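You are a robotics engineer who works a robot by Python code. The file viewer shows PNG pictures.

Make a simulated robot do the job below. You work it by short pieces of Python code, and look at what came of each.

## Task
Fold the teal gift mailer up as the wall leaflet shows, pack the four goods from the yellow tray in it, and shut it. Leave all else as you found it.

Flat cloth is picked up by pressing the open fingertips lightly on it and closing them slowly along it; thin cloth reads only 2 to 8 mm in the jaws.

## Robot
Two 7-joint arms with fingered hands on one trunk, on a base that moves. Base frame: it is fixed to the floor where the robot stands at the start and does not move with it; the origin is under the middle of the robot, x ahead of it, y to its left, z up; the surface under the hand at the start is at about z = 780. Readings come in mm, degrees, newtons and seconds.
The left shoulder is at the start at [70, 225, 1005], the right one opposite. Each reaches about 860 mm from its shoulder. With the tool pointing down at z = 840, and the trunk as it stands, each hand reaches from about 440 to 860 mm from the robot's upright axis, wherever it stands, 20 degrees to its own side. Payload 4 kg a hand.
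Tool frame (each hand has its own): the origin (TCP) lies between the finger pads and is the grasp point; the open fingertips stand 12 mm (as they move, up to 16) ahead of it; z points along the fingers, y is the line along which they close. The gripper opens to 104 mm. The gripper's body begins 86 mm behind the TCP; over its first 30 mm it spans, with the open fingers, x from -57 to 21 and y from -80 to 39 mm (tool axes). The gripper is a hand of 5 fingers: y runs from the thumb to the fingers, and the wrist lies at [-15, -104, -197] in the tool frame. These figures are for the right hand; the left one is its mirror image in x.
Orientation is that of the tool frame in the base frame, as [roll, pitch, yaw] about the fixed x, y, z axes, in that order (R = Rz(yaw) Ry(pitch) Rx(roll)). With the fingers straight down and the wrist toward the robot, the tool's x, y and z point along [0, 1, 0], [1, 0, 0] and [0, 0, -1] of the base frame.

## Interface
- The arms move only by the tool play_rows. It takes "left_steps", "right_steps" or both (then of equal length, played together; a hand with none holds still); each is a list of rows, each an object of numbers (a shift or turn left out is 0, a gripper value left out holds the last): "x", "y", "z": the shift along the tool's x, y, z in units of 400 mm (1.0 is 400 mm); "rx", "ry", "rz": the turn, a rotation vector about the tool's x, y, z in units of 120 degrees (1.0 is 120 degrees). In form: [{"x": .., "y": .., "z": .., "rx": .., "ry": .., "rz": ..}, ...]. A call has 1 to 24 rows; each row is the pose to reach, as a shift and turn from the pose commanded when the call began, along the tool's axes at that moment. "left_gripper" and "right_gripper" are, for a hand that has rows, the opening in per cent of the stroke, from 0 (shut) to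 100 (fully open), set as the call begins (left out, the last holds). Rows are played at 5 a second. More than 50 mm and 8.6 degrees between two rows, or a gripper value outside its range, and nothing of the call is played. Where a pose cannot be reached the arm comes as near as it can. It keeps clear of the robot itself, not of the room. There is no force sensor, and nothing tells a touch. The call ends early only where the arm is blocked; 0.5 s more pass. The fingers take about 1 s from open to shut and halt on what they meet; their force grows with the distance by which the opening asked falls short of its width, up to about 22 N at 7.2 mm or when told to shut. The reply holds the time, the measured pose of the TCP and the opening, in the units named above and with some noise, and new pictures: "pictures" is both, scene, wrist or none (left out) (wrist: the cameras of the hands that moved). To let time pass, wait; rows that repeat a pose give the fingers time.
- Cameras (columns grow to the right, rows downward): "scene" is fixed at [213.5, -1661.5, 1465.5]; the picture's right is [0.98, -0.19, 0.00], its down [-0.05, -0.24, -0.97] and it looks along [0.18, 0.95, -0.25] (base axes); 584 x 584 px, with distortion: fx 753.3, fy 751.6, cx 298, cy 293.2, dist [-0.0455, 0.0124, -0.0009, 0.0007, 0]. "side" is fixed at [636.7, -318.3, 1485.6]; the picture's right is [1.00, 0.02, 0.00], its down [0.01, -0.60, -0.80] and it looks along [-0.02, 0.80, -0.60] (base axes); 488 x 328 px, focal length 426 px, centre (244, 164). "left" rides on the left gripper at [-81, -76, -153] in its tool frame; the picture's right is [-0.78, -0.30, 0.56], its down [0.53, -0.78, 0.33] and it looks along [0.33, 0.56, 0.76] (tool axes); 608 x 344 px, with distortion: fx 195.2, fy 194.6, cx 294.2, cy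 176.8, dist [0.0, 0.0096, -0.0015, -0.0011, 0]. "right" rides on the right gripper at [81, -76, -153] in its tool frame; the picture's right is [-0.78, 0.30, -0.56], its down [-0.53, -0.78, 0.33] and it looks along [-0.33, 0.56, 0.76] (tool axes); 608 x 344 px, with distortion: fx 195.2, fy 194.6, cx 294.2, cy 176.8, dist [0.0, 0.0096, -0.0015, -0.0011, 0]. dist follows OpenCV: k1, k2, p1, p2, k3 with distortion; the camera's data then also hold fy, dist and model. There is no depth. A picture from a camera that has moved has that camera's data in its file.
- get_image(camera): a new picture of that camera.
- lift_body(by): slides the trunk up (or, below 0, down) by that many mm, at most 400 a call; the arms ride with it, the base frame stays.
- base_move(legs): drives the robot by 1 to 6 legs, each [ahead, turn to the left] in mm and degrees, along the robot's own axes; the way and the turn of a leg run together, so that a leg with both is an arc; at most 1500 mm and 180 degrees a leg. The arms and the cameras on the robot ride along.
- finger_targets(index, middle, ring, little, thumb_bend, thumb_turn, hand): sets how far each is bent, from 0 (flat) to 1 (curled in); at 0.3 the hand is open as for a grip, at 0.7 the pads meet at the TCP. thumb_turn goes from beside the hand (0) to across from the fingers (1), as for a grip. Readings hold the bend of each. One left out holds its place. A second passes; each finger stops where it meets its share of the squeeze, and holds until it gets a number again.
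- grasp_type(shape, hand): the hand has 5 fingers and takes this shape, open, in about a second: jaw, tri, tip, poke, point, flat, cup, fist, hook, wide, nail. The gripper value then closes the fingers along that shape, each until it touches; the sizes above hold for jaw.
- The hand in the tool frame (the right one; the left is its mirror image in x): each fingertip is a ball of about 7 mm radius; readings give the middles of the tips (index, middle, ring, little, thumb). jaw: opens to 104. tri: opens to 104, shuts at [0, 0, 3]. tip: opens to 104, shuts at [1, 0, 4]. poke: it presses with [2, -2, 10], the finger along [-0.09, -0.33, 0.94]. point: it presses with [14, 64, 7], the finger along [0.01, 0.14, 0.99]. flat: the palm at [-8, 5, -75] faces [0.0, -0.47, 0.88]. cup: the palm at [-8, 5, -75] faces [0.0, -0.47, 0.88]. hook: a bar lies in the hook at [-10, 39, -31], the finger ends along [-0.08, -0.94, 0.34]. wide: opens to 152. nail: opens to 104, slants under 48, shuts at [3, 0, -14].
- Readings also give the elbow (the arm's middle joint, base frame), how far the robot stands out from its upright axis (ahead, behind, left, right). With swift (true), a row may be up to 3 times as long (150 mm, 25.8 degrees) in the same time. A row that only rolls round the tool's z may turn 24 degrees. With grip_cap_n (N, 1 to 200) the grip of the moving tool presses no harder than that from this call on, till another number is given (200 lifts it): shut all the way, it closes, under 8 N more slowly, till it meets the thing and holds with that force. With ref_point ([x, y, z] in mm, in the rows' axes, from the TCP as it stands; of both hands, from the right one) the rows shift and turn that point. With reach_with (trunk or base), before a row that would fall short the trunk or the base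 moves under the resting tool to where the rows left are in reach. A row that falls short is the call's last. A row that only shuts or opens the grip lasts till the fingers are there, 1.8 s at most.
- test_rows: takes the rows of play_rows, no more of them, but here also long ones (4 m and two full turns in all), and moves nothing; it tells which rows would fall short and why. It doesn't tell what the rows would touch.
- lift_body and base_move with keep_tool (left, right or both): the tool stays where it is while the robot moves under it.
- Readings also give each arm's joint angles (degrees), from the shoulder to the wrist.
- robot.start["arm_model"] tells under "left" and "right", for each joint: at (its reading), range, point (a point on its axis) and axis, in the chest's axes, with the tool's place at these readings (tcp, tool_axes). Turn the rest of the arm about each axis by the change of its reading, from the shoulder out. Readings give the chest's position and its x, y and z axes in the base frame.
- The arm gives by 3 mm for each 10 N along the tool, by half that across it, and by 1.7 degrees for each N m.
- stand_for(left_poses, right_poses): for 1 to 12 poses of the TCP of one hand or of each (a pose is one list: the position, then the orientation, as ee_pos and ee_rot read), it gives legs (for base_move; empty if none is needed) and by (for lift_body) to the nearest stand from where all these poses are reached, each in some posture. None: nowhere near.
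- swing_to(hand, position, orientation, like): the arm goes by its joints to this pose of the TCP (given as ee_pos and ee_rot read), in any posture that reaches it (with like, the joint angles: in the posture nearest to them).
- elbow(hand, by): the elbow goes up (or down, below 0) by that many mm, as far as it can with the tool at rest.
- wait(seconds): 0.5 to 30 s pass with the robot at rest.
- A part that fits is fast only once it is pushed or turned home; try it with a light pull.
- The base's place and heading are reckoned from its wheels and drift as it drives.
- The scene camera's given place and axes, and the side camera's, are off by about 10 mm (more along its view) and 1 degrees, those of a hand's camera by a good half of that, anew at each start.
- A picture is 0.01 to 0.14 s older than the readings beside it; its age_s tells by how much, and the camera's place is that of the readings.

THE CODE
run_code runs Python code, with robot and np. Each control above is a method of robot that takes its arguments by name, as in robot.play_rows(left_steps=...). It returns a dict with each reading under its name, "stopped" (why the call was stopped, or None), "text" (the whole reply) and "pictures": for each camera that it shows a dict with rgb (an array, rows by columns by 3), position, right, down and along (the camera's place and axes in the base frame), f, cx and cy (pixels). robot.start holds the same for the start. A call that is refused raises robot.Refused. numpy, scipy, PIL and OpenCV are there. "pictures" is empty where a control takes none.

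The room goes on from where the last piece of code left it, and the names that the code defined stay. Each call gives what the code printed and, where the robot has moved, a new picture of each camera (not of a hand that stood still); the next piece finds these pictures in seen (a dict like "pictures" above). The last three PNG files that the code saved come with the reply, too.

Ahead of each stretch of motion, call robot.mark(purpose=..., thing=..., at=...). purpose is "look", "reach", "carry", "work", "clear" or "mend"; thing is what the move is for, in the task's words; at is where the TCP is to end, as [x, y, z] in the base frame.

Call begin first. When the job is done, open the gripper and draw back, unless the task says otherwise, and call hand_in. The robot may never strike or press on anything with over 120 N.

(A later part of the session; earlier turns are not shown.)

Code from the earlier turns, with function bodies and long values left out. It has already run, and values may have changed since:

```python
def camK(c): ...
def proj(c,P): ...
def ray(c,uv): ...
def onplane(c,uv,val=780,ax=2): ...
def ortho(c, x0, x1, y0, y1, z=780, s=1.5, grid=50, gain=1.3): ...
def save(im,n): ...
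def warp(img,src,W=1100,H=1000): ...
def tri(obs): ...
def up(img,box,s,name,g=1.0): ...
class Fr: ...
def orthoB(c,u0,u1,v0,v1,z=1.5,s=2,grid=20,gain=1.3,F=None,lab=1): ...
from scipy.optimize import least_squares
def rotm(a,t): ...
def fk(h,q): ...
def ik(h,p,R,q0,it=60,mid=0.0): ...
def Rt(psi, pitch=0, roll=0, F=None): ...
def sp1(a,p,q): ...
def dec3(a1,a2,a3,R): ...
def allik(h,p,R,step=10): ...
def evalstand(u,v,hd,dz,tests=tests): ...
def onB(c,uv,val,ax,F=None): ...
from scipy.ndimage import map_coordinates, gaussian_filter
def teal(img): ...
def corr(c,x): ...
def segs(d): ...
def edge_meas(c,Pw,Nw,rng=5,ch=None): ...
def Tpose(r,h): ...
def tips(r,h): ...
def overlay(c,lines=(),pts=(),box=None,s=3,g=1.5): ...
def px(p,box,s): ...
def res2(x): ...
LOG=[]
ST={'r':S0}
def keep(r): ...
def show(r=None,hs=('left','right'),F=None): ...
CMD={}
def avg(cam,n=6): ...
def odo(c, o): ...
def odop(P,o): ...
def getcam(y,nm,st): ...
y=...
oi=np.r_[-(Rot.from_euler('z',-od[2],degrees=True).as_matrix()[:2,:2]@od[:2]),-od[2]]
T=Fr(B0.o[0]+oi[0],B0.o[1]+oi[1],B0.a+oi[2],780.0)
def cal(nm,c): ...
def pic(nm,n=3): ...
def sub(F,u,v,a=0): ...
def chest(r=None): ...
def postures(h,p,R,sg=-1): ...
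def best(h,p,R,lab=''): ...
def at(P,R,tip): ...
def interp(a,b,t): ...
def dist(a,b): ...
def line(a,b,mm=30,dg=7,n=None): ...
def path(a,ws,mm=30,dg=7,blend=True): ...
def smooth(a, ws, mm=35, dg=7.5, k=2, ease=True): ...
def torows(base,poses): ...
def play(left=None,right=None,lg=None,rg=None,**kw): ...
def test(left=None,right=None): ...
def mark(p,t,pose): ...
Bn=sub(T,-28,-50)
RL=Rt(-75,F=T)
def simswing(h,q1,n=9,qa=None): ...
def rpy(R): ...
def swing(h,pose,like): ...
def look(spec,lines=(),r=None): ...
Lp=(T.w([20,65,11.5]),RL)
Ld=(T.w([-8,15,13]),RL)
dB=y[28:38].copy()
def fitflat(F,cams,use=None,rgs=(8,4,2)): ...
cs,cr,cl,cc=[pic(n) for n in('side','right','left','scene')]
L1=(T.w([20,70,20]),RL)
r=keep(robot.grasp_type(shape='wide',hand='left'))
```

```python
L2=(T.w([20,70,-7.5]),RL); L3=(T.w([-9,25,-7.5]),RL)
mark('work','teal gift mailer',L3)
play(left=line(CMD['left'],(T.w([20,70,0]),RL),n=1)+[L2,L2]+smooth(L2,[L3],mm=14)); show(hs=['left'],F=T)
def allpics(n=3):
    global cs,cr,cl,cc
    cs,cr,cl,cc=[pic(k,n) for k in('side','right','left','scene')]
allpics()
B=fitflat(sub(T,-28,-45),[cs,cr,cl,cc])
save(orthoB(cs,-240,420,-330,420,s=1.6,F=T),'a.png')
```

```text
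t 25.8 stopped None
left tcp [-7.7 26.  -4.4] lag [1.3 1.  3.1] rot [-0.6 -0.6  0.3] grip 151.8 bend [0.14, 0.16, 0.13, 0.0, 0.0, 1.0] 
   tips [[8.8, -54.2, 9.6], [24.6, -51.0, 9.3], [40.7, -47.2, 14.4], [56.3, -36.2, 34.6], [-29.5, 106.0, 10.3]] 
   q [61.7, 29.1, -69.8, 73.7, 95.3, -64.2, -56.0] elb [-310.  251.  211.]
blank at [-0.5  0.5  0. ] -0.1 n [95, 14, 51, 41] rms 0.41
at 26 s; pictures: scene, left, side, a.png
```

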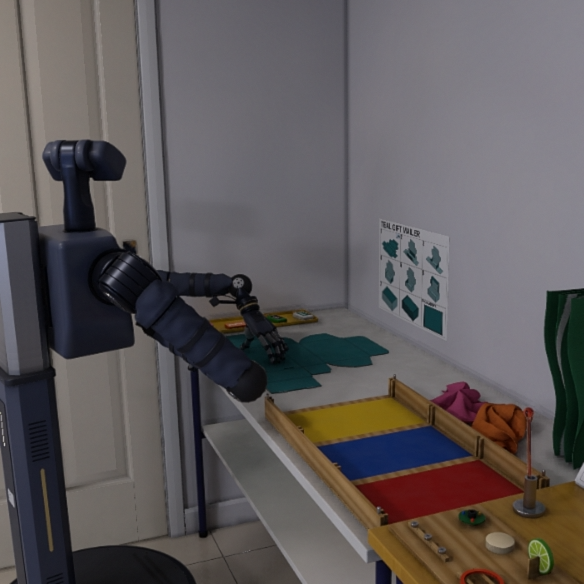

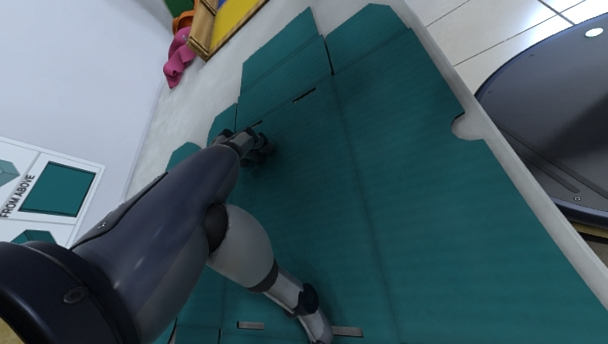

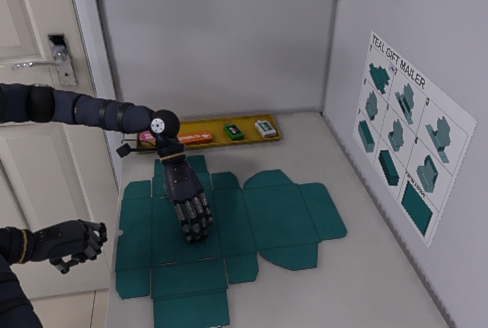

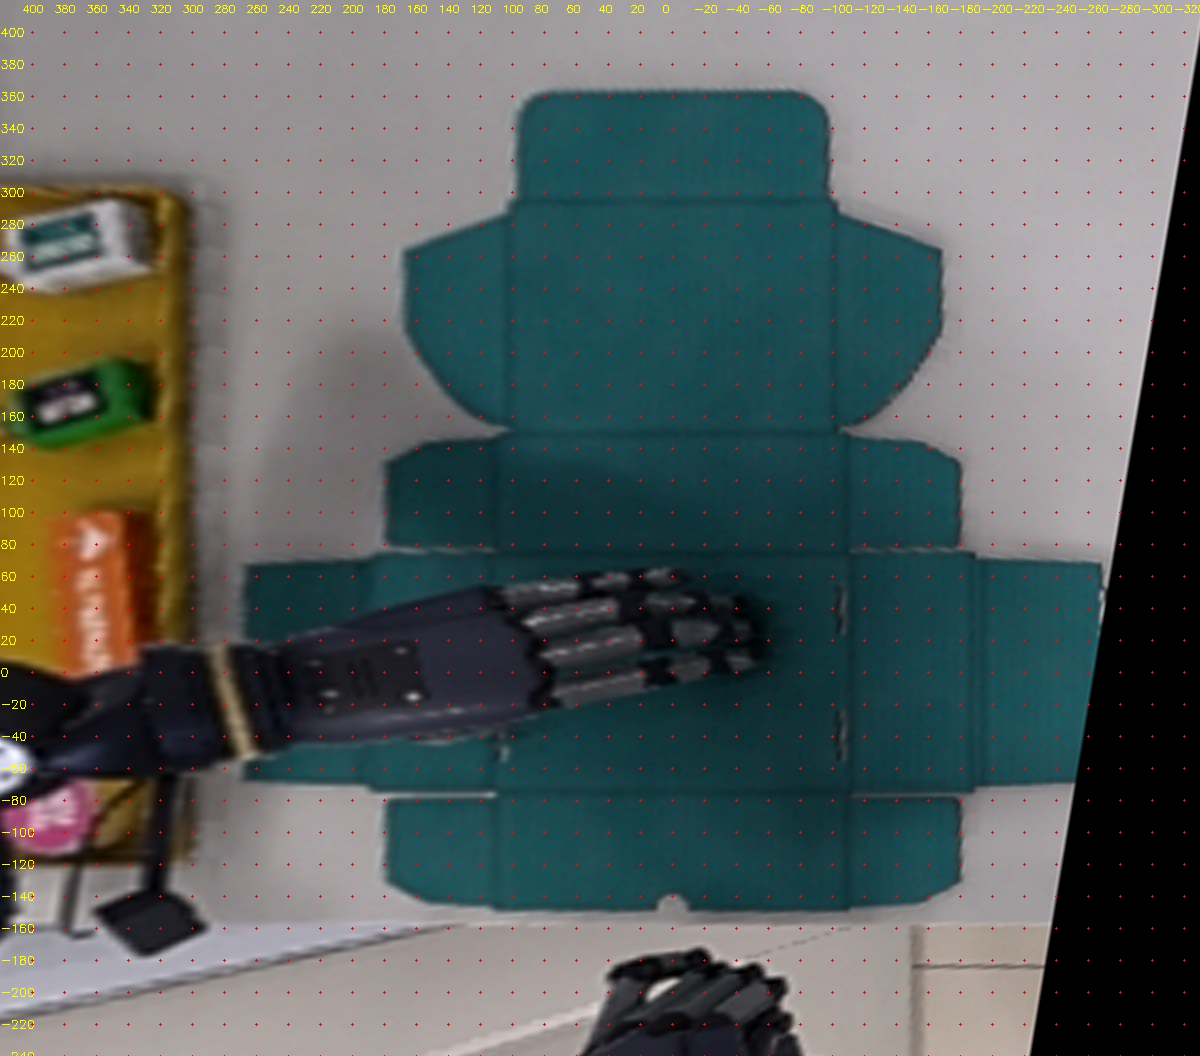

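```python
TH=np.array([-0.5,-29.7,-10.2])
Rr=Rt(8,4,F=B)
R1=at(B.w([-160,-70,16]),Rr,TH)
best('right',*R1)
L4=(T.w([14,66,-7.5]),RL)
lp=smooth(CMD['left'],[(T.w([-7,28,6]),RL),(T.w([13,64,6]),RL),L4],mm=14,k=1)
rp=smooth(CMD['right'],[at(B.w([-170,-75,35]),Rr,TH),R1],mm=16,dg=5)
print(len(lp),len(rp)); test(left=lp,right=rp)
mark('reach','front wall of the mailer',R1)
play(left=lp,right=rp); show(); allpics()
for c in(cs,cr,cl): fitflat(B,[c],rgs=(3,2))
SHOWTIPS=True
LN=[B.w([[-149.6,-111,2],[-149.6,-15,2]]),T.w([[-157.5,-150,0],[-157.5,0,0]])]
look([('right',(230,150,380,300),7,2.3),('side',(70,200,170,300),9,2.0)],LN)
```

```text
right 19 mg 27 q [  90    7 -119  117   41  -88  128] elb [ -94. -329.  335.] wrist [-245.  -96.  197.]
6 7
every row is in reach
left fingertips at the last pose, as now bent (base frame): [[510.0, 375.0, 787.0], [525.0, 382.0, 786.0], [541.0, 388.0, 790.0], [555.0, 402.0, 811.0], [443.0, 526.0, 789.0]]
right fingertips at the last pose, as now bent (base frame): [[386.0, 306.0, 804.0], [358.0, 285.0, 835.0], [360.0, 268.0, 842.0], [362.0, 258.0, 848.0], [335.0, 287.0, 801.0]]
t 27.7 stopped None
left tcp [12.8 65.9 -7.3] lag [-1.5  0.3  0.2] rot [-0.5 -0.2 -0.1] grip 151.8 bend [0.14, 0.15, 0.13, 0.0, 0.0, 1.0] 
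   tips [[28.1, -14.7, 8.8], [44.1, -13.1, 7.5], [60.9, -7.6, 11.1], [76.7, 3.2, 31.2], [-9.0, 147.3, 8.0]] 
   q [63.0, 27.6, -67.5, 63.3, 98.4, -68.6, -65.3] elb [-298.  246.  216.]
right tcp [-130.5  -66.5   11. ] lag [-0.4 -1.2  3.1] rot [0.2 0.  0.3] grip 40.6 bend [0.64, 0.93, 0.95, 0.96, 0.43, 1.0] 
   tips [[-104.7, -61.0, 26.2], [-136.6, -76.6, 57.3], [-137.3, -93.3, 64.8], [-136.8, -104.4, 71.1], [-158.0, -69.7, 24.3]] 
   q [41.5, 13.1, -74.3, 116.9, 3.3, -108.3, 80.1] elb [-191. -388.  105.]
blank at [ 0.  -0.1  0. ] -0.03 n [86] rms 0.1
blank at [12.8 -4.   0. ] 0.33 n [31] rms 0.17
blank at [-2.   2.5  0. ] -0.24 n [45] rms 0.45
at 28 s; pictures: scene, right, left, side, a.png, b.png
```

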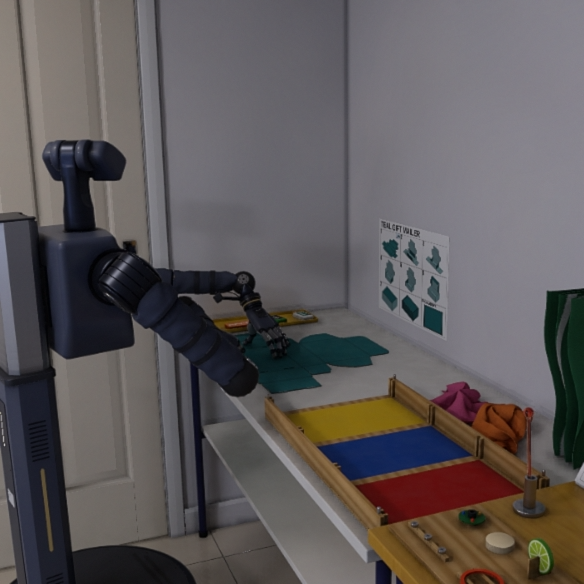

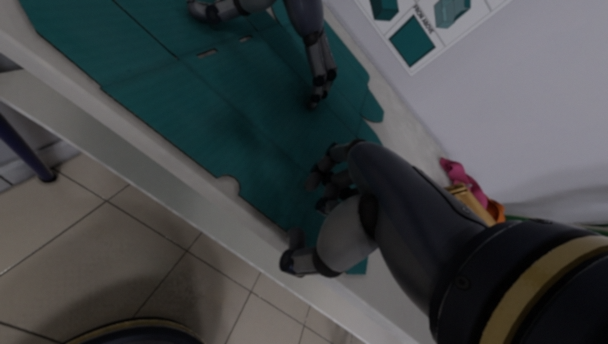

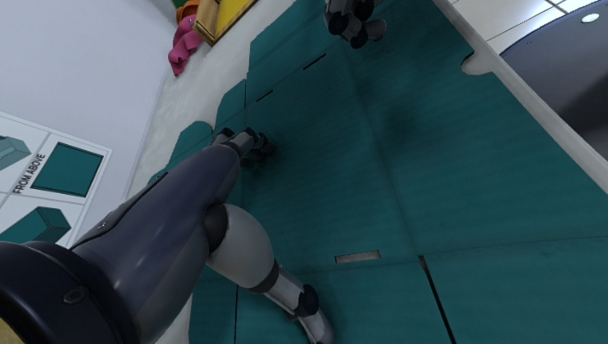

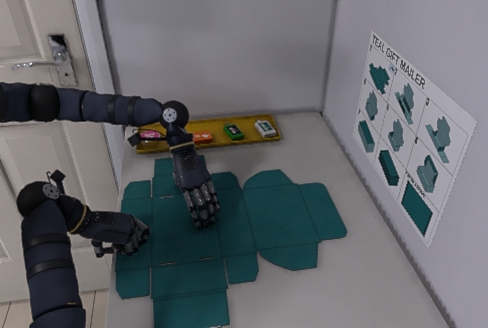

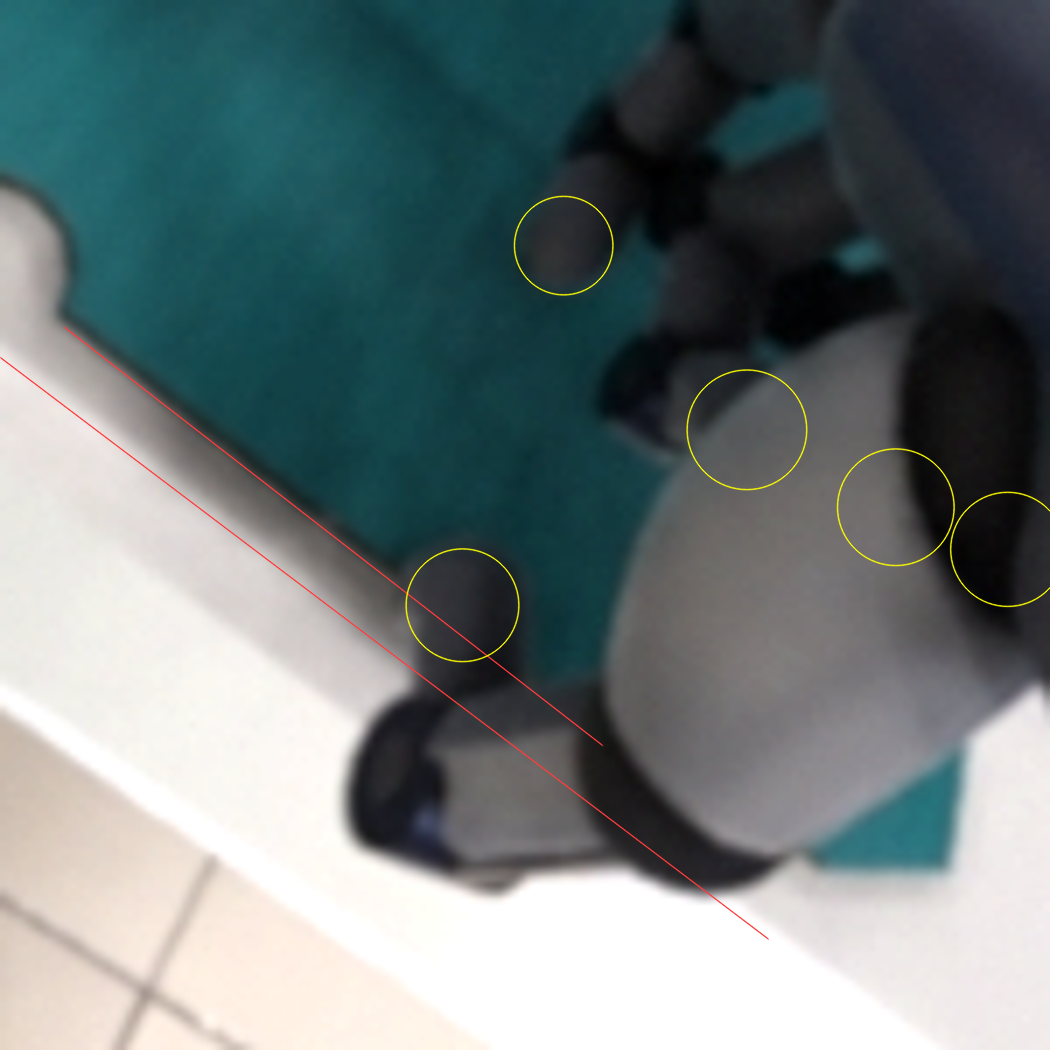

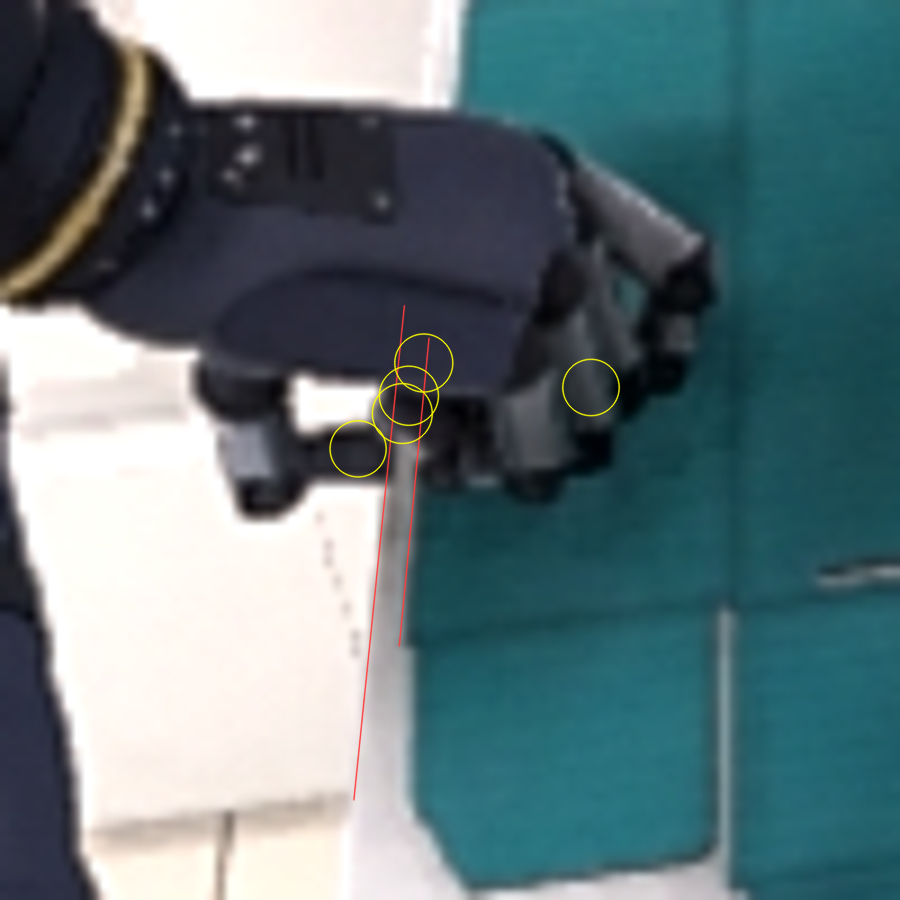

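```python
for l in LOG[-9:]: print(l['time_s'],l['chest position'],np.array(l['chest axes'])[2],l['left_ee_pos'],l['right_ee_pos'],l['robot x, y, heading'])
print(cr['position'],cl['position'])
r=keep(robot.wait(seconds=0.5)); show(); print(r['chest position'],r['chest axes'],r['right_fingertips'])
```

```text
12.9 [-17.9, 95.5, 1124.3] [0.e+00 1.e-04 1.e+00] [56.2, 602.8, 1104.7] [327.7, 263.0, 859.5] [-16.1, 93.9, 25.1]
17.5 [-17.5, 95.7, 1126.2] [3.e-04 1.e-04 1.e+00] [484.7, 452.7, 859.4] [328.7, 263.8, 859.9] [-16.1, 93.9, 25.1]
19.1 [-17.7, 95.9, 1126.3] [1.e-04 3.e-04 1.e+00] [486.1, 452.5, 801.0] [311.9, 249.6, 824.3] [-16.1, 93.9, 25.1]
19.9 [-18.3, 95.7, 1126.4] [-4.e-04 -3.e-04  1.e+00] [486.1, 451.7, 794.6] [311.4, 249.2, 824.6] [-16.1, 93.9, 25.1]
21.6 [-18.0, 96.1, 1126.9] [-1.e-04  1.e-04  1.e+00] [469.8, 396.7, 794.5] [311.5, 249.5, 824.4] [-16.1, 93.9, 25.1]
22.9 [-17.8, 96.1, 1126.9] [1.e-04 1.e-04 1.e+00] [484.5, 458.1, 799.7] [311.6, 249.6, 824.4] [-16.1, 93.9, 25.1]
23.8 [-17.8, 96.1, 1126.9] [1.e-04 1.e-04 1.e+00] [484.4, 458.0, 799.5] [311.6, 249.6, 824.3] [-16.1, 93.9, 25.1]
25.8 [-18.1, 95.5, 1124.6] [-4.e-04  2.e-04  1.e+00] [465.6, 408.2, 775.6] [310.7, 248.5, 824.8] [-16.1, 93.9, 25.1]
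27.7 [-18.3, 95.1, 1124.6] [-6.e-04 -2.e-04  1.e+00] [477.6, 451.6, 772.7] [362.1, 294.4, 791.0] [-16.1, 93.9, 25.1]
[249.9917421  342.54898848 939.12698512] [372.19544248 480.95316047 921.44212233]
t 28.2 stopped None
left tcp [12.7 65.7 -7. ] lag [-1.7  0.2  0.5] rot [-0.4 -0.2 -0.2] grip 151.8 bend [0.14, 0.15, 0.13, 0.0, 0.0, 1.0] 
   tips [[27.9, -14.9, 9.0], [43.8, -13.4, 7.6], [60.7, -7.9, 11.2], [76.5, 2.9, 31.3], [-8.5, 146.9, 7.3]] 
   q [63.1, 27.5, -67.6, 63.3, 98.3, -68.6, -65.2] elb [-298.  246.  216.]
right tcp [-130.8  -66.6   11. ] lag [-0.8 -1.3  3.1] rot [ 0.2 -0.1  0.2] grip 40.6 bend [0.64, 0.93, 0.95, 0.96, 0.43, 1.0] 
   tips [[-105.0, -61.2, 26.2], [-137.0, -76.8, 57.2], [-137.8, -93.5, 64.8], [-137.3, -104.5, 71.1], [-158.3, -69.8, 24.3]] 
   q [41.5, 13.1, -74.3, 116.9, 3.2, -108.2, 80.2] elb [-189. -388.  102.]
[-18.4, 95.0, 1124.6] [[0.903, 0.4296, 0.0008], [-0.4296, 0.903, 0.0], [-0.0007, -0.0003, 1.0]] [[1.7, 27.3, -13.3], [-9.0, -4.3, -46.7], [-25.4, -6.9, -54.5], [-36.4, -7.5, -60.9], [0.8, -26.7, -15.2]]
at 28 s; pictures: scene, side
```

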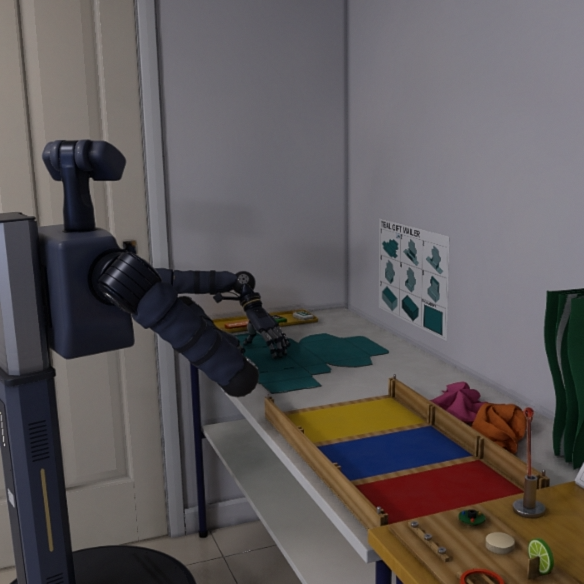

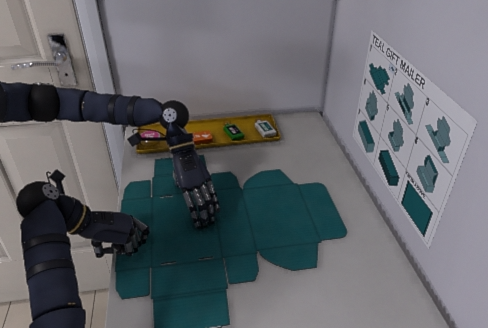

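```python
allpics(4)
B=fitflat(T,[cs],rgs=(2,2))
save(orthoB(cl,-170,110,-200,200,z=2,s=3,grid=10,gain=2.0),'a.png')
save(orthoB(cr,-170,110,-200,200,z=2,s=3,grid=10,gain=3.5),'b.png')
c=odo(getcam(y,'right',1),oi)
save(orthoB(c,-170,170,-120,290,z=2,s=3,grid=10,gain=2.5),'c.png')
```

```text
blank at [ 0.  -0.1  0. ] -0.03 n [87] rms 0.1
at 28 s; pictures: a.png, b.png, c.png
```

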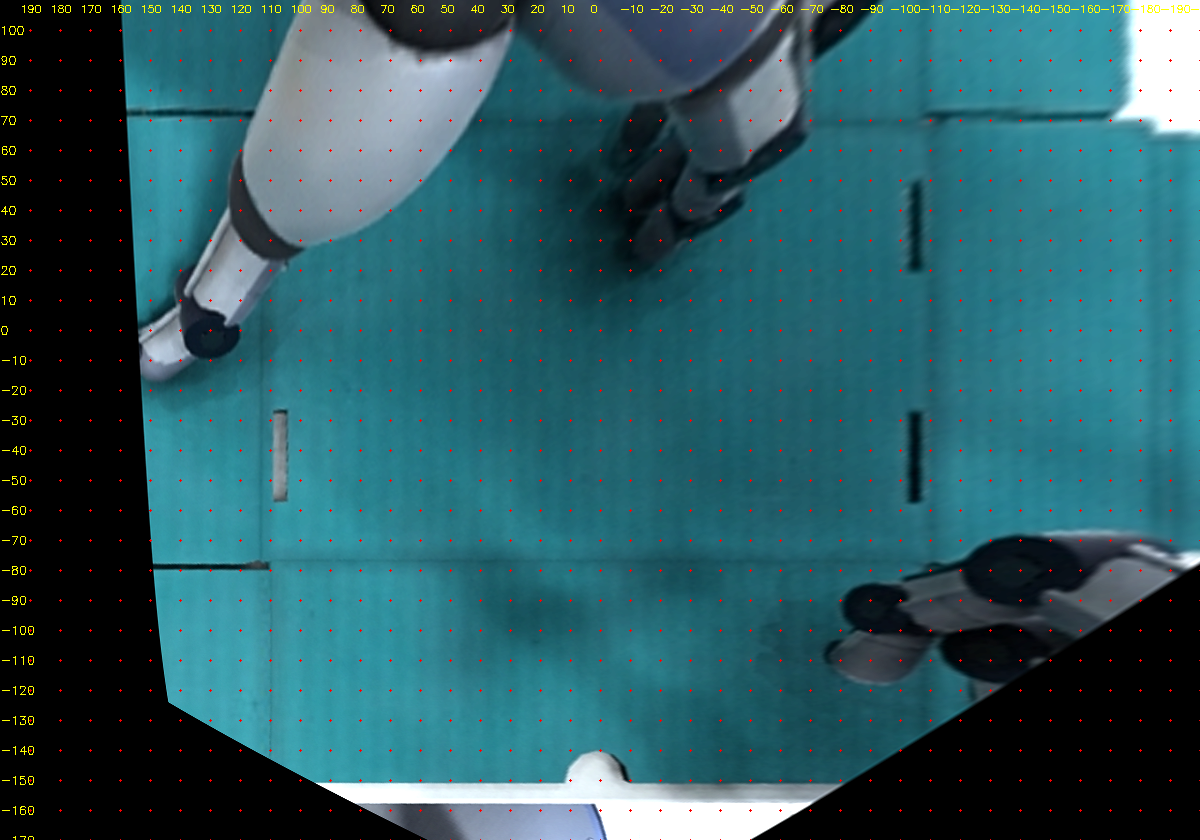

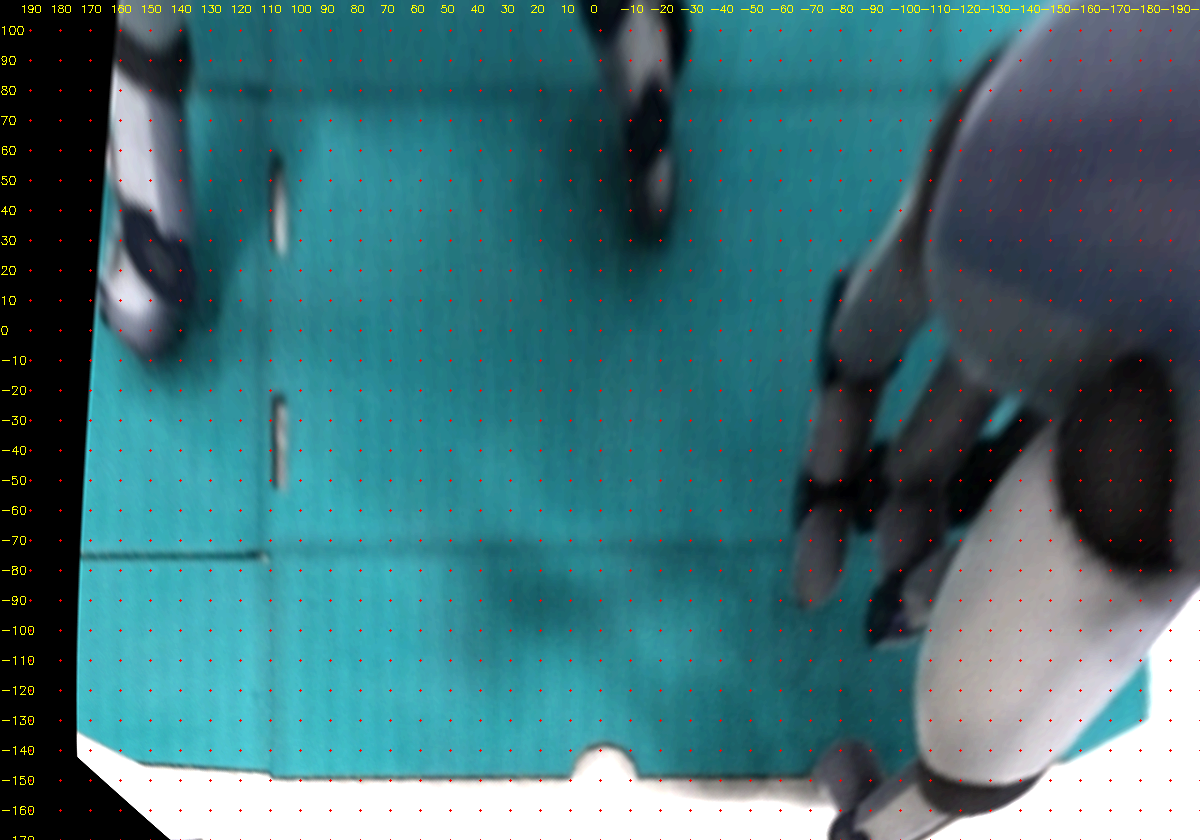

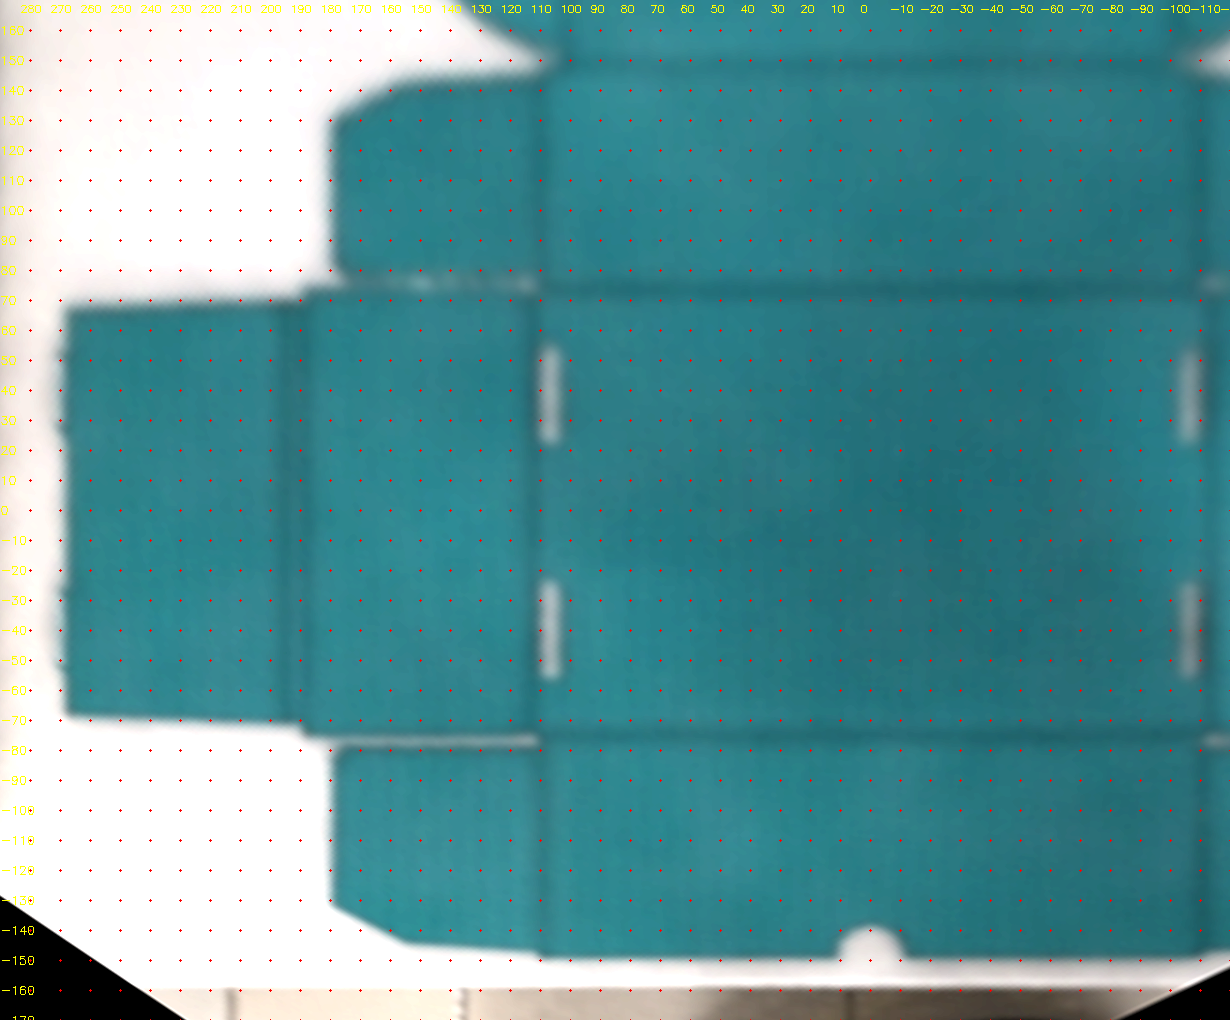

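```python
def creases():
    S=[]
    for s in(1,-1):
        S+=[((s*74.7,-100),(s*74.7,100),(1,0),14),((-68,s*113),(68,s*113),(0,1),10),((-142,s*110.3),(-82,s*110.3),(0,1),5),((82,s*110.3),(142,s*110.3),(0,1),5),((160,s*103),(280,s*103),(0,1),6)]
    S+=[((149.6,-95),(149.6,95),(1,0),10),((295,-90),(295,90),(1,0),8)]
    P=[];N=[]
    for a,b,n,k in S:
        for t in np.linspace(0,1,k): P.append(list(np.array(a)*(1-t)+np.array(b)*t)+[2.0]);N.append(list(n)+[0])
    return np.array(P,float),np.array(N,float)
def ridge_meas(c,Pw,Nw,rng=4):
    ch=c['rgb'].astype(float)[...,1:].mean(2); Tl=teal(c['rgb'])/(ch+5)
    p=proj(c,Pw); tt=proj(c,Pw+np.cross([0,0,1],Nw))-p; tt/=np.linalg.norm(tt,axis=1,keepdims=True); m=np.c_[-tt[:,1],tt[:,0]]
    s=np.arange(-rng-2.5,rng+2.51,.25);out=[]
    for i in range(len(p)):
        if not np.isfinite(p[i]).all() or not(9<p[i,0]<ch.shape[1]-9 and 9<p[i,1]<ch.shape[0]-9):continue
        f=lambda A:np.array([map_coordinates(A,[p[i,1]+s*m[i,1]+k*tt[i,1],p[i,0]+s*m[i,0]+k*tt[i,0]],order=1) for k in range(-4,5)])
        if f(Tl).min()<.3: continue
        pr=gaussian_filter(f(ch).mean(0),2); g=((pr[20:]+pr[:-20])/2-pr[10:-10])/pr[10:-10]; j=g.argmax()
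        if g[j]<.025 or j<1 or j>len(g)-2: continue
        dj=.5*(g[j-1]-g[j+1])/(g[j-1]-2*g[j]+g[j+1]); out.append((i,p[i]+(s[j+10]+.25*dj)*m[i],m[i]))
    return out
def camfit(c,F,use=None,prior=(3,3,3,.8,.8,.8)):
    P,N=segs(dB);P2,N2=creases(); e=np.zeros(6)
    if use is not None: m=use(P);P,N=P[m],N[m]; m=use(P2);P2,N2=P2[m],N2[m]
    for rg in(4,2,2):
        c2=corr(c,e);M=edge_meas(c2,F.w(P),N@F.R.T,rg);M2=ridge_meas(c2,F.w(P2),N2@F.R.T,rg)
        def f(e):
            c2=corr(c,e);p=proj(c2,F.w(P));p2=proj(c2,F.w(P2))
            return np.r_[[(p[i]-q)@m/.4 for i,q,m in M],[(p2[i]-q)@m/.3 for i,q,m in M2],e/np.array(prior)]
        o=least_squares(f,e,loss='soft_l1');e=o.x
    return e,len(M),len(M2),np.sqrt(np.mean(o.fun**2))
def truept(c,e,P):
    K,d,R,t=camK(c);K,d,R2,t2=camK(corr(c,e)); return (np.asarray(P)-t)@R.T@R2+t2
r=ST['r']
for h,c in(('left',cl),('right',cr)):
    e,n1,n2,rms=camfit(c,B); print(h,e.round(2),n1,n2,round(rms,2)); print(B.l(truept(c,e,tips(r,h))).round(1))
for st in(0,1):
    for h in('left','right'):
        c=odo(getcam(y,h,st),oi); e,n1,n2,rms=camfit(c,T); print(st,h,e.round(2),n1,n2,round(rms,2))
```

```text
left [-2.02  0.33 -0.24  0.11  0.15 -0.03] 44 42 1.16
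[[ 29.5 -13.9  10.4]
 [ 45.5 -12.4   9. ]
 [ 62.3  -6.9  12.7]
 [ 78.1   3.9  32.9]
 [ -6.9 147.9   8.8]]
right [-2.18 -1.15  0.5   0.27  0.05 -0.21] 32 50 0.7
[[-106.1  -58.8   24.6]
 [-138.1  -74.2   55.7]
 [-139.   -90.9   63.2]
 [-138.5 -102.    69.5]
 [-159.5  -67.1   22.8]]
0 left [ 0.24  0.01 -0.81 -0.01  0.09 -0.01] 99 73 0.74
0 right [ 3.36 -0.54  4.11  0.13  0.67 -0.23] 40 23 0.91
1 left [ 0.03  1.35 -0.18 -0.08  0.03  0.04] 61 59 0.77
1 right [-1.47 -1.96 -0.71  0.1  -0.18  0.13] 102 72 0.66
at 28 s; pictures: none, as the robot has not moved
```

```python
def sh(pose,d,F=None): return (pose[0]+(F or B).R@np.array(d,float),pose[1])
HIST=[]
def state(hs=('left','right'),use=None,n=3,fit=True):
    allpics(n); r=ST['r']; HIST.append(dict(r={k:v for k,v in r.items() if k!='pictures'},cs=cs,cr=cr,cl=cl,cc=cc,CMD=dict(CMD),B=B))
    for h in hs:
        c={'left':cl,'right':cr}[h]; p,R=Tpose(r,h)
        print(h,'cmd',B.l(CMD[h][0]).round(1),'read',B.l(p).round(1),'bend',r[h+'_bend'],'tool tips',r[h+'_fingertips'][0],r[h+'_fingertips'][4])
        if fit:
            e,n1,n2,rms=camfit(c,B,use); print('   cam tcp',B.l(truept(c,e,p)).round(1),'index',B.l(truept(c,e,tips(r,h)[0])).round(1),'thumb',B.l(truept(c,e,tips(r,h)[4])).round(1),n1,n2,round(rms,2))
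        else: print('   index',B.l(tips(r,h)[0]).round(1),'thumb',B.l(tips(r,h)[4]).round(1))
        print('   q',r[h+'_joint angles'],'elb',T.l(r[h+'_elbow']).round())
a=CMD['right']; R2=sh(a,[1,0,-17]); R3=sh(R2,[8,0,0])
mark('work','front wall of the mailer',R3)
play(right=[sh(a,[.5,0,-9]),sh(a,[1,0,-14]),R2,R2,sh(R2,[3,0,0]),sh(R2,[6,0,0]),R3])
state()
SHOWTIPS=False
look([('right',(200,150,380,310),6,3),('side',(70,200,170,300),9,2.0),('left',(300,0,540,130),5,2)])
```

```text
left cmd [13.9 66.1 -7.5] read [13.  65.2 -4. ] bend [0.14, 0.16, 0.13, 0.0, 0.0, 1.0] tool tips [-6.1, 81.9, -15.4] [0.4, -83.8, -14.9]
   cam tcp [12.7 66.2 -3. ] index [ 27.5 -14.4  13.1] thumb [ -8.3 147.5  11.1] 42 34 1.11
   q [63.0, 27.5, -67.5, 63.2, 98.4, -68.4, -65.3] elb [-300.  244.  217.]
right cmd [-121.6  -64.6   -9.1] read [-125.2  -64.1   -5.1] bend [0.66, 0.93, 0.95, 0.96, 0.42, 1.0] tool tips [1.5, 26.0, -13.5] [2.1, -28.4, -15.5]
   cam tcp [-128.3  -63.7   -6.4] index [-103.7  -59.     8.9] thumb [-157.7  -65.6    7.2] 33 52 0.81
   q [40.6, 13.8, -74.3, 114.8, 2.7, -104.9, 80.0] elb [-194. -393.  101.]
at 30 s; pictures: scene, right, side, a.png, b.png, c.png
```

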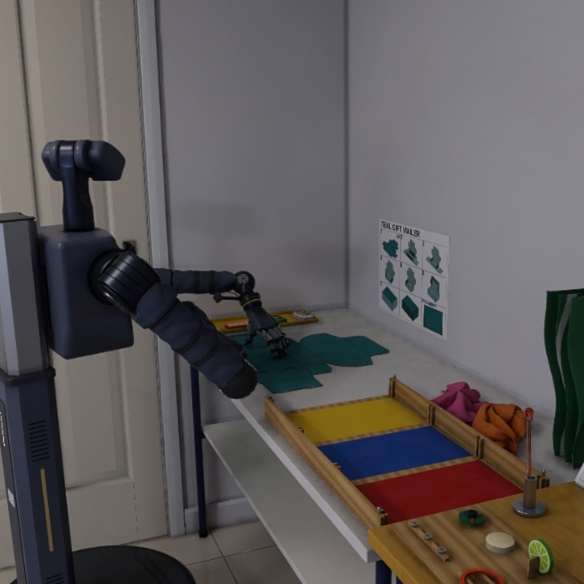

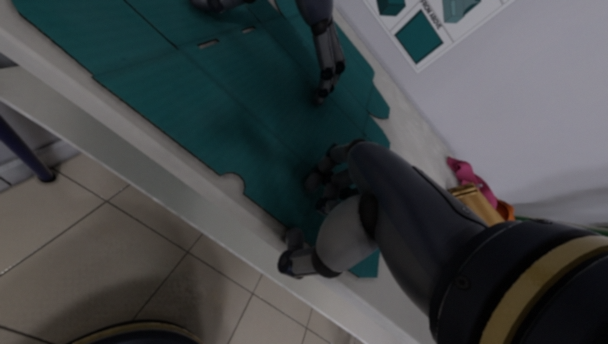

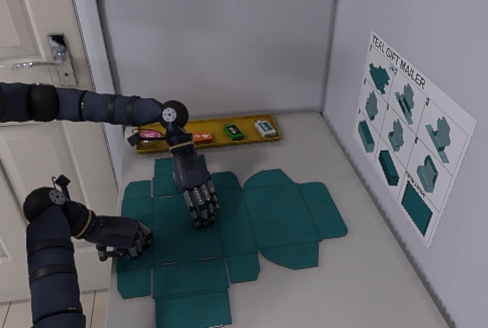

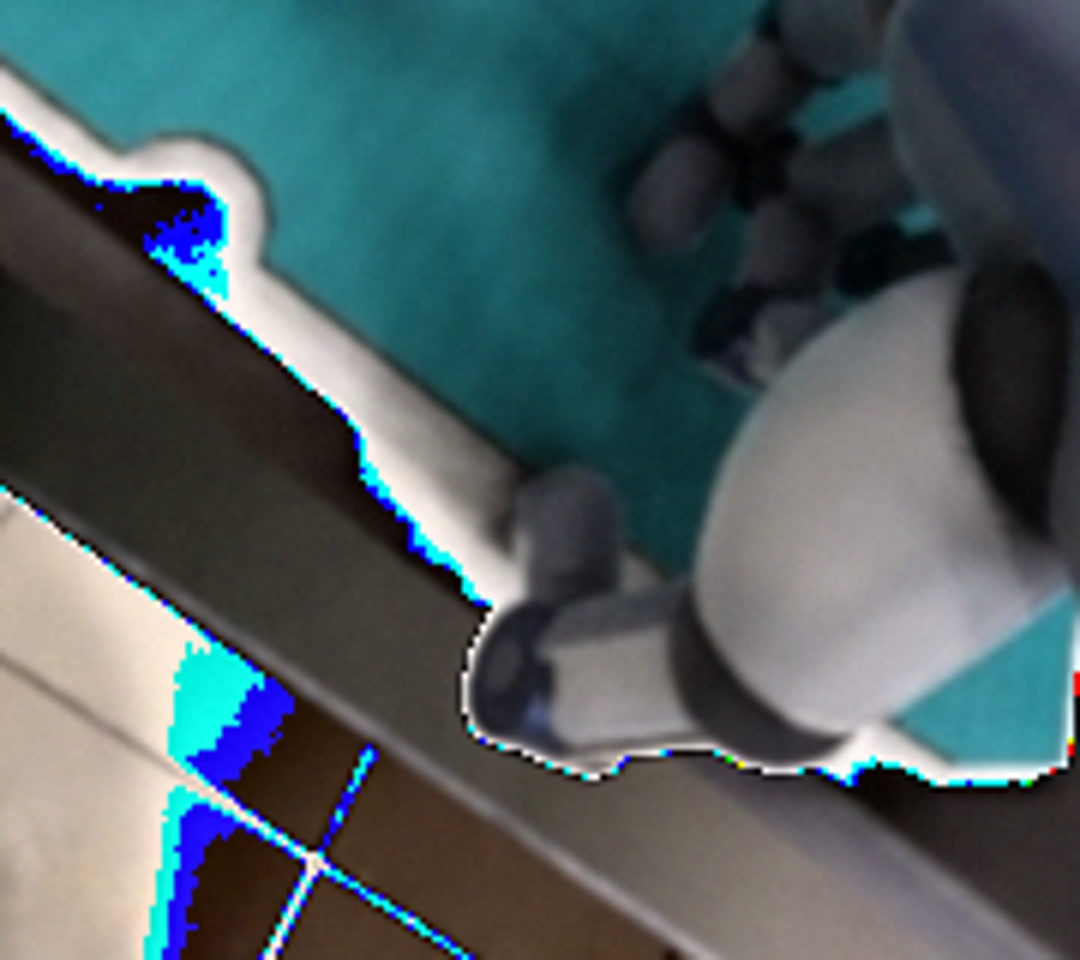

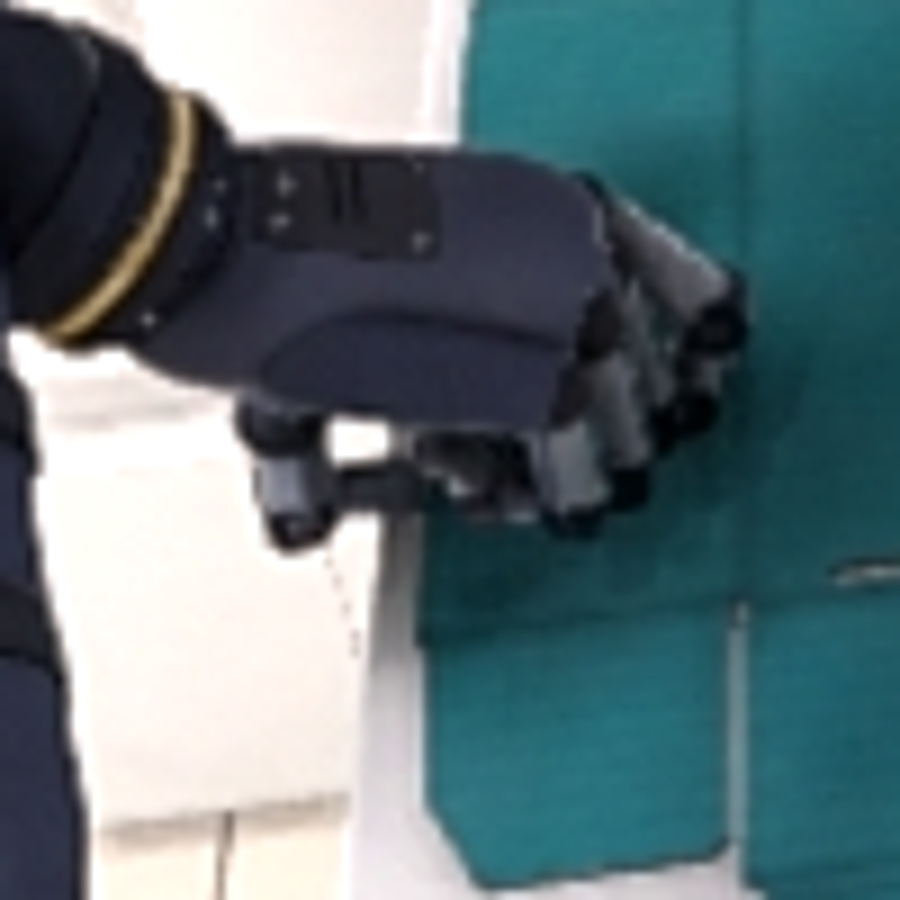

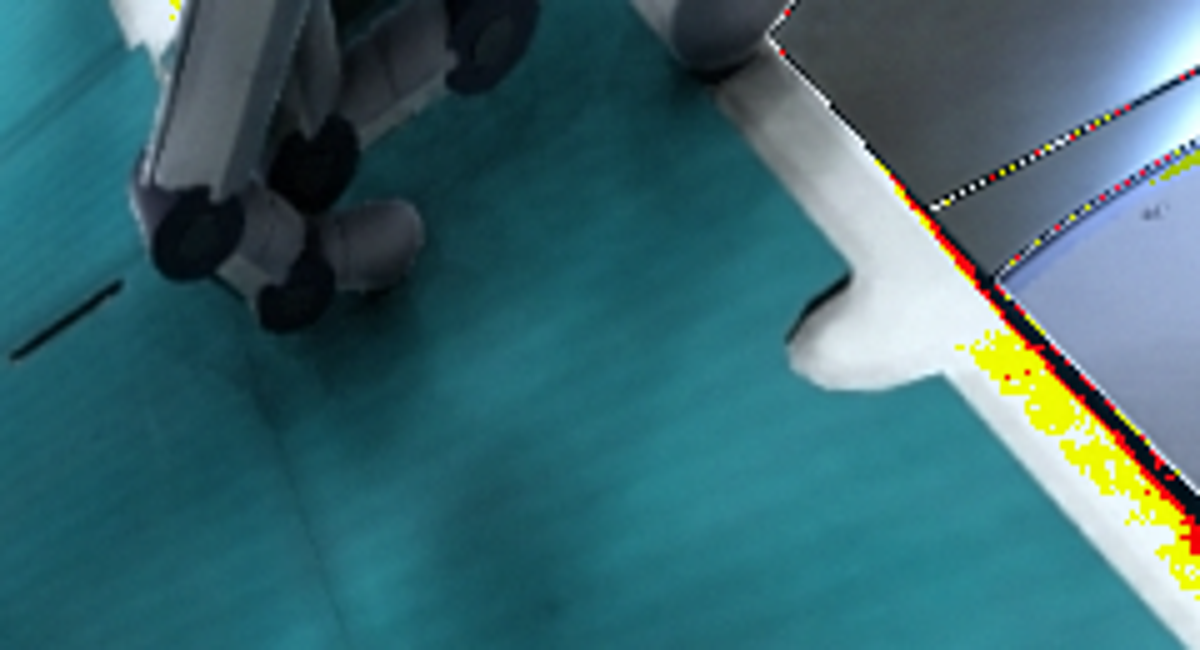

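```python
for l in LOG[-4:]: print(l['time_s'],l['chest position'],np.array(l['chest axes'])[2],l['left_ee_pos'],l['left_ee_rot'],l['right_ee_pos'],l['left_joint angles'],l['left_fingertips'])
B=fitflat(B,[cs],rgs=(3,2))
_ov=overlay
def overlay(c,lines=(),pts=(),box=None,s=3,g=1.5): return _ov(c,lines,pts,box,s,float(g))
state()
look([('left',(200,110,380,344),5,2.2),('right',(150,0,400,130),5,2.6),('left',(400,0,480,60),14,2)])
```

```text
25.8 [-18.1, 95.5, 1124.6] [-4.e-04  2.e-04  1.e+00] [465.6, 408.2, 775.6] [179.3, -0.4, 26.4] [310.7, 248.5, 824.8] [61.7, 29.1, -69.8, 73.7, 95.3, -64.2, -56.0] [[-5.2, 81.9, -13.0], [10.8, 83.0, -12.6], [27.4, 83.6, -17.6], [45.5, 77.4, -37.7], [0.2, -82.7, -15.7]]
27.7 [-18.3, 95.1, 1124.6] [-6.e-04 -2.e-04  1.e+00] [477.6, 451.6, 772.7] [179.5, -0.1, 26.0] [362.1, 294.4, 791.0] [63.0, 27.6, -67.5, 63.3, 98.4, -68.6, -65.3] [[-6.1, 81.9, -15.4], [9.7, 84.5, -14.0], [27.4, 83.6, -17.6], [45.5, 77.4, -37.7], [0.0, -84.2, -16.0]]
28.2 [-18.4, 95.0, 1124.6] [-7.e-04 -3.e-04  1.e+00] [477.5, 451.4, 773.0] [179.6, -0.1, 25.9] [361.8, 294.2, 791.0] [63.1, 27.5, -67.6, 63.3, 98.3, -68.6, -65.2] [[-6.1, 81.9, -15.4], [9.7, 84.5, -14.0], [27.4, 83.6, -17.6], [45.5, 77.4, -37.7], [0.4, -83.8, -14.9]]
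30.1 [-18.8, 94.4, 1123.5] [-1.8e-03 -8.0e-04  1.0e+00] [478.4, 450.5, 776.0] [179.4, -0.2, 26.1] [367.6, 297.2, 774.9] [63.0, 27.5, -67.5, 63.2, 98.4, -68.4, -65.3] [[-6.1, 81.9, -15.4], [12.9, 81.8, -12.6], [27.4, 83.6, -17.6], [45.5, 77.4, -37.7], [0.4, -83.8, -14.9]]
blank at [2.  0.7 0. ] 0.37 n [85] rms 0.1
left cmd [12.4 65.2 -7.5] read [11.4 64.3 -4. ] bend [0.14, 0.16, 0.13, 0.0, 0.0, 1.0] tool tips [-6.1, 81.9, -15.4] [0.4, -83.8, -14.9]
   cam tcp [12.7 66.2 -3.1] index [ 27.5 -14.4  13. ] thumb [ -8.3 147.5  11.1] 42 35 1.12
   q [63.0, 27.5, -67.5, 63.2, 98.4, -68.4, -65.3] elb [-300.  244.  217.]
right cmd [-124.1  -64.5   -9.1] read [-127.6  -63.9   -5.1] bend [0.66, 0.93, 0.95, 0.96, 0.42, 1.0] tool tips [1.5, 26.0, -13.5] [2.1, -28.4, -15.5]
   cam tcp [-128.2  -63.7   -6.3] index [-103.5  -58.9    8.9] thumb [-157.5  -65.6    7.2] 34 53 0.83
   q [40.6, 13.8, -74.3, 114.8, 2.7, -104.9, 80.0] elb [-194. -393.  101.]
at 30 s; pictures: a.png, b.png, c.png
```

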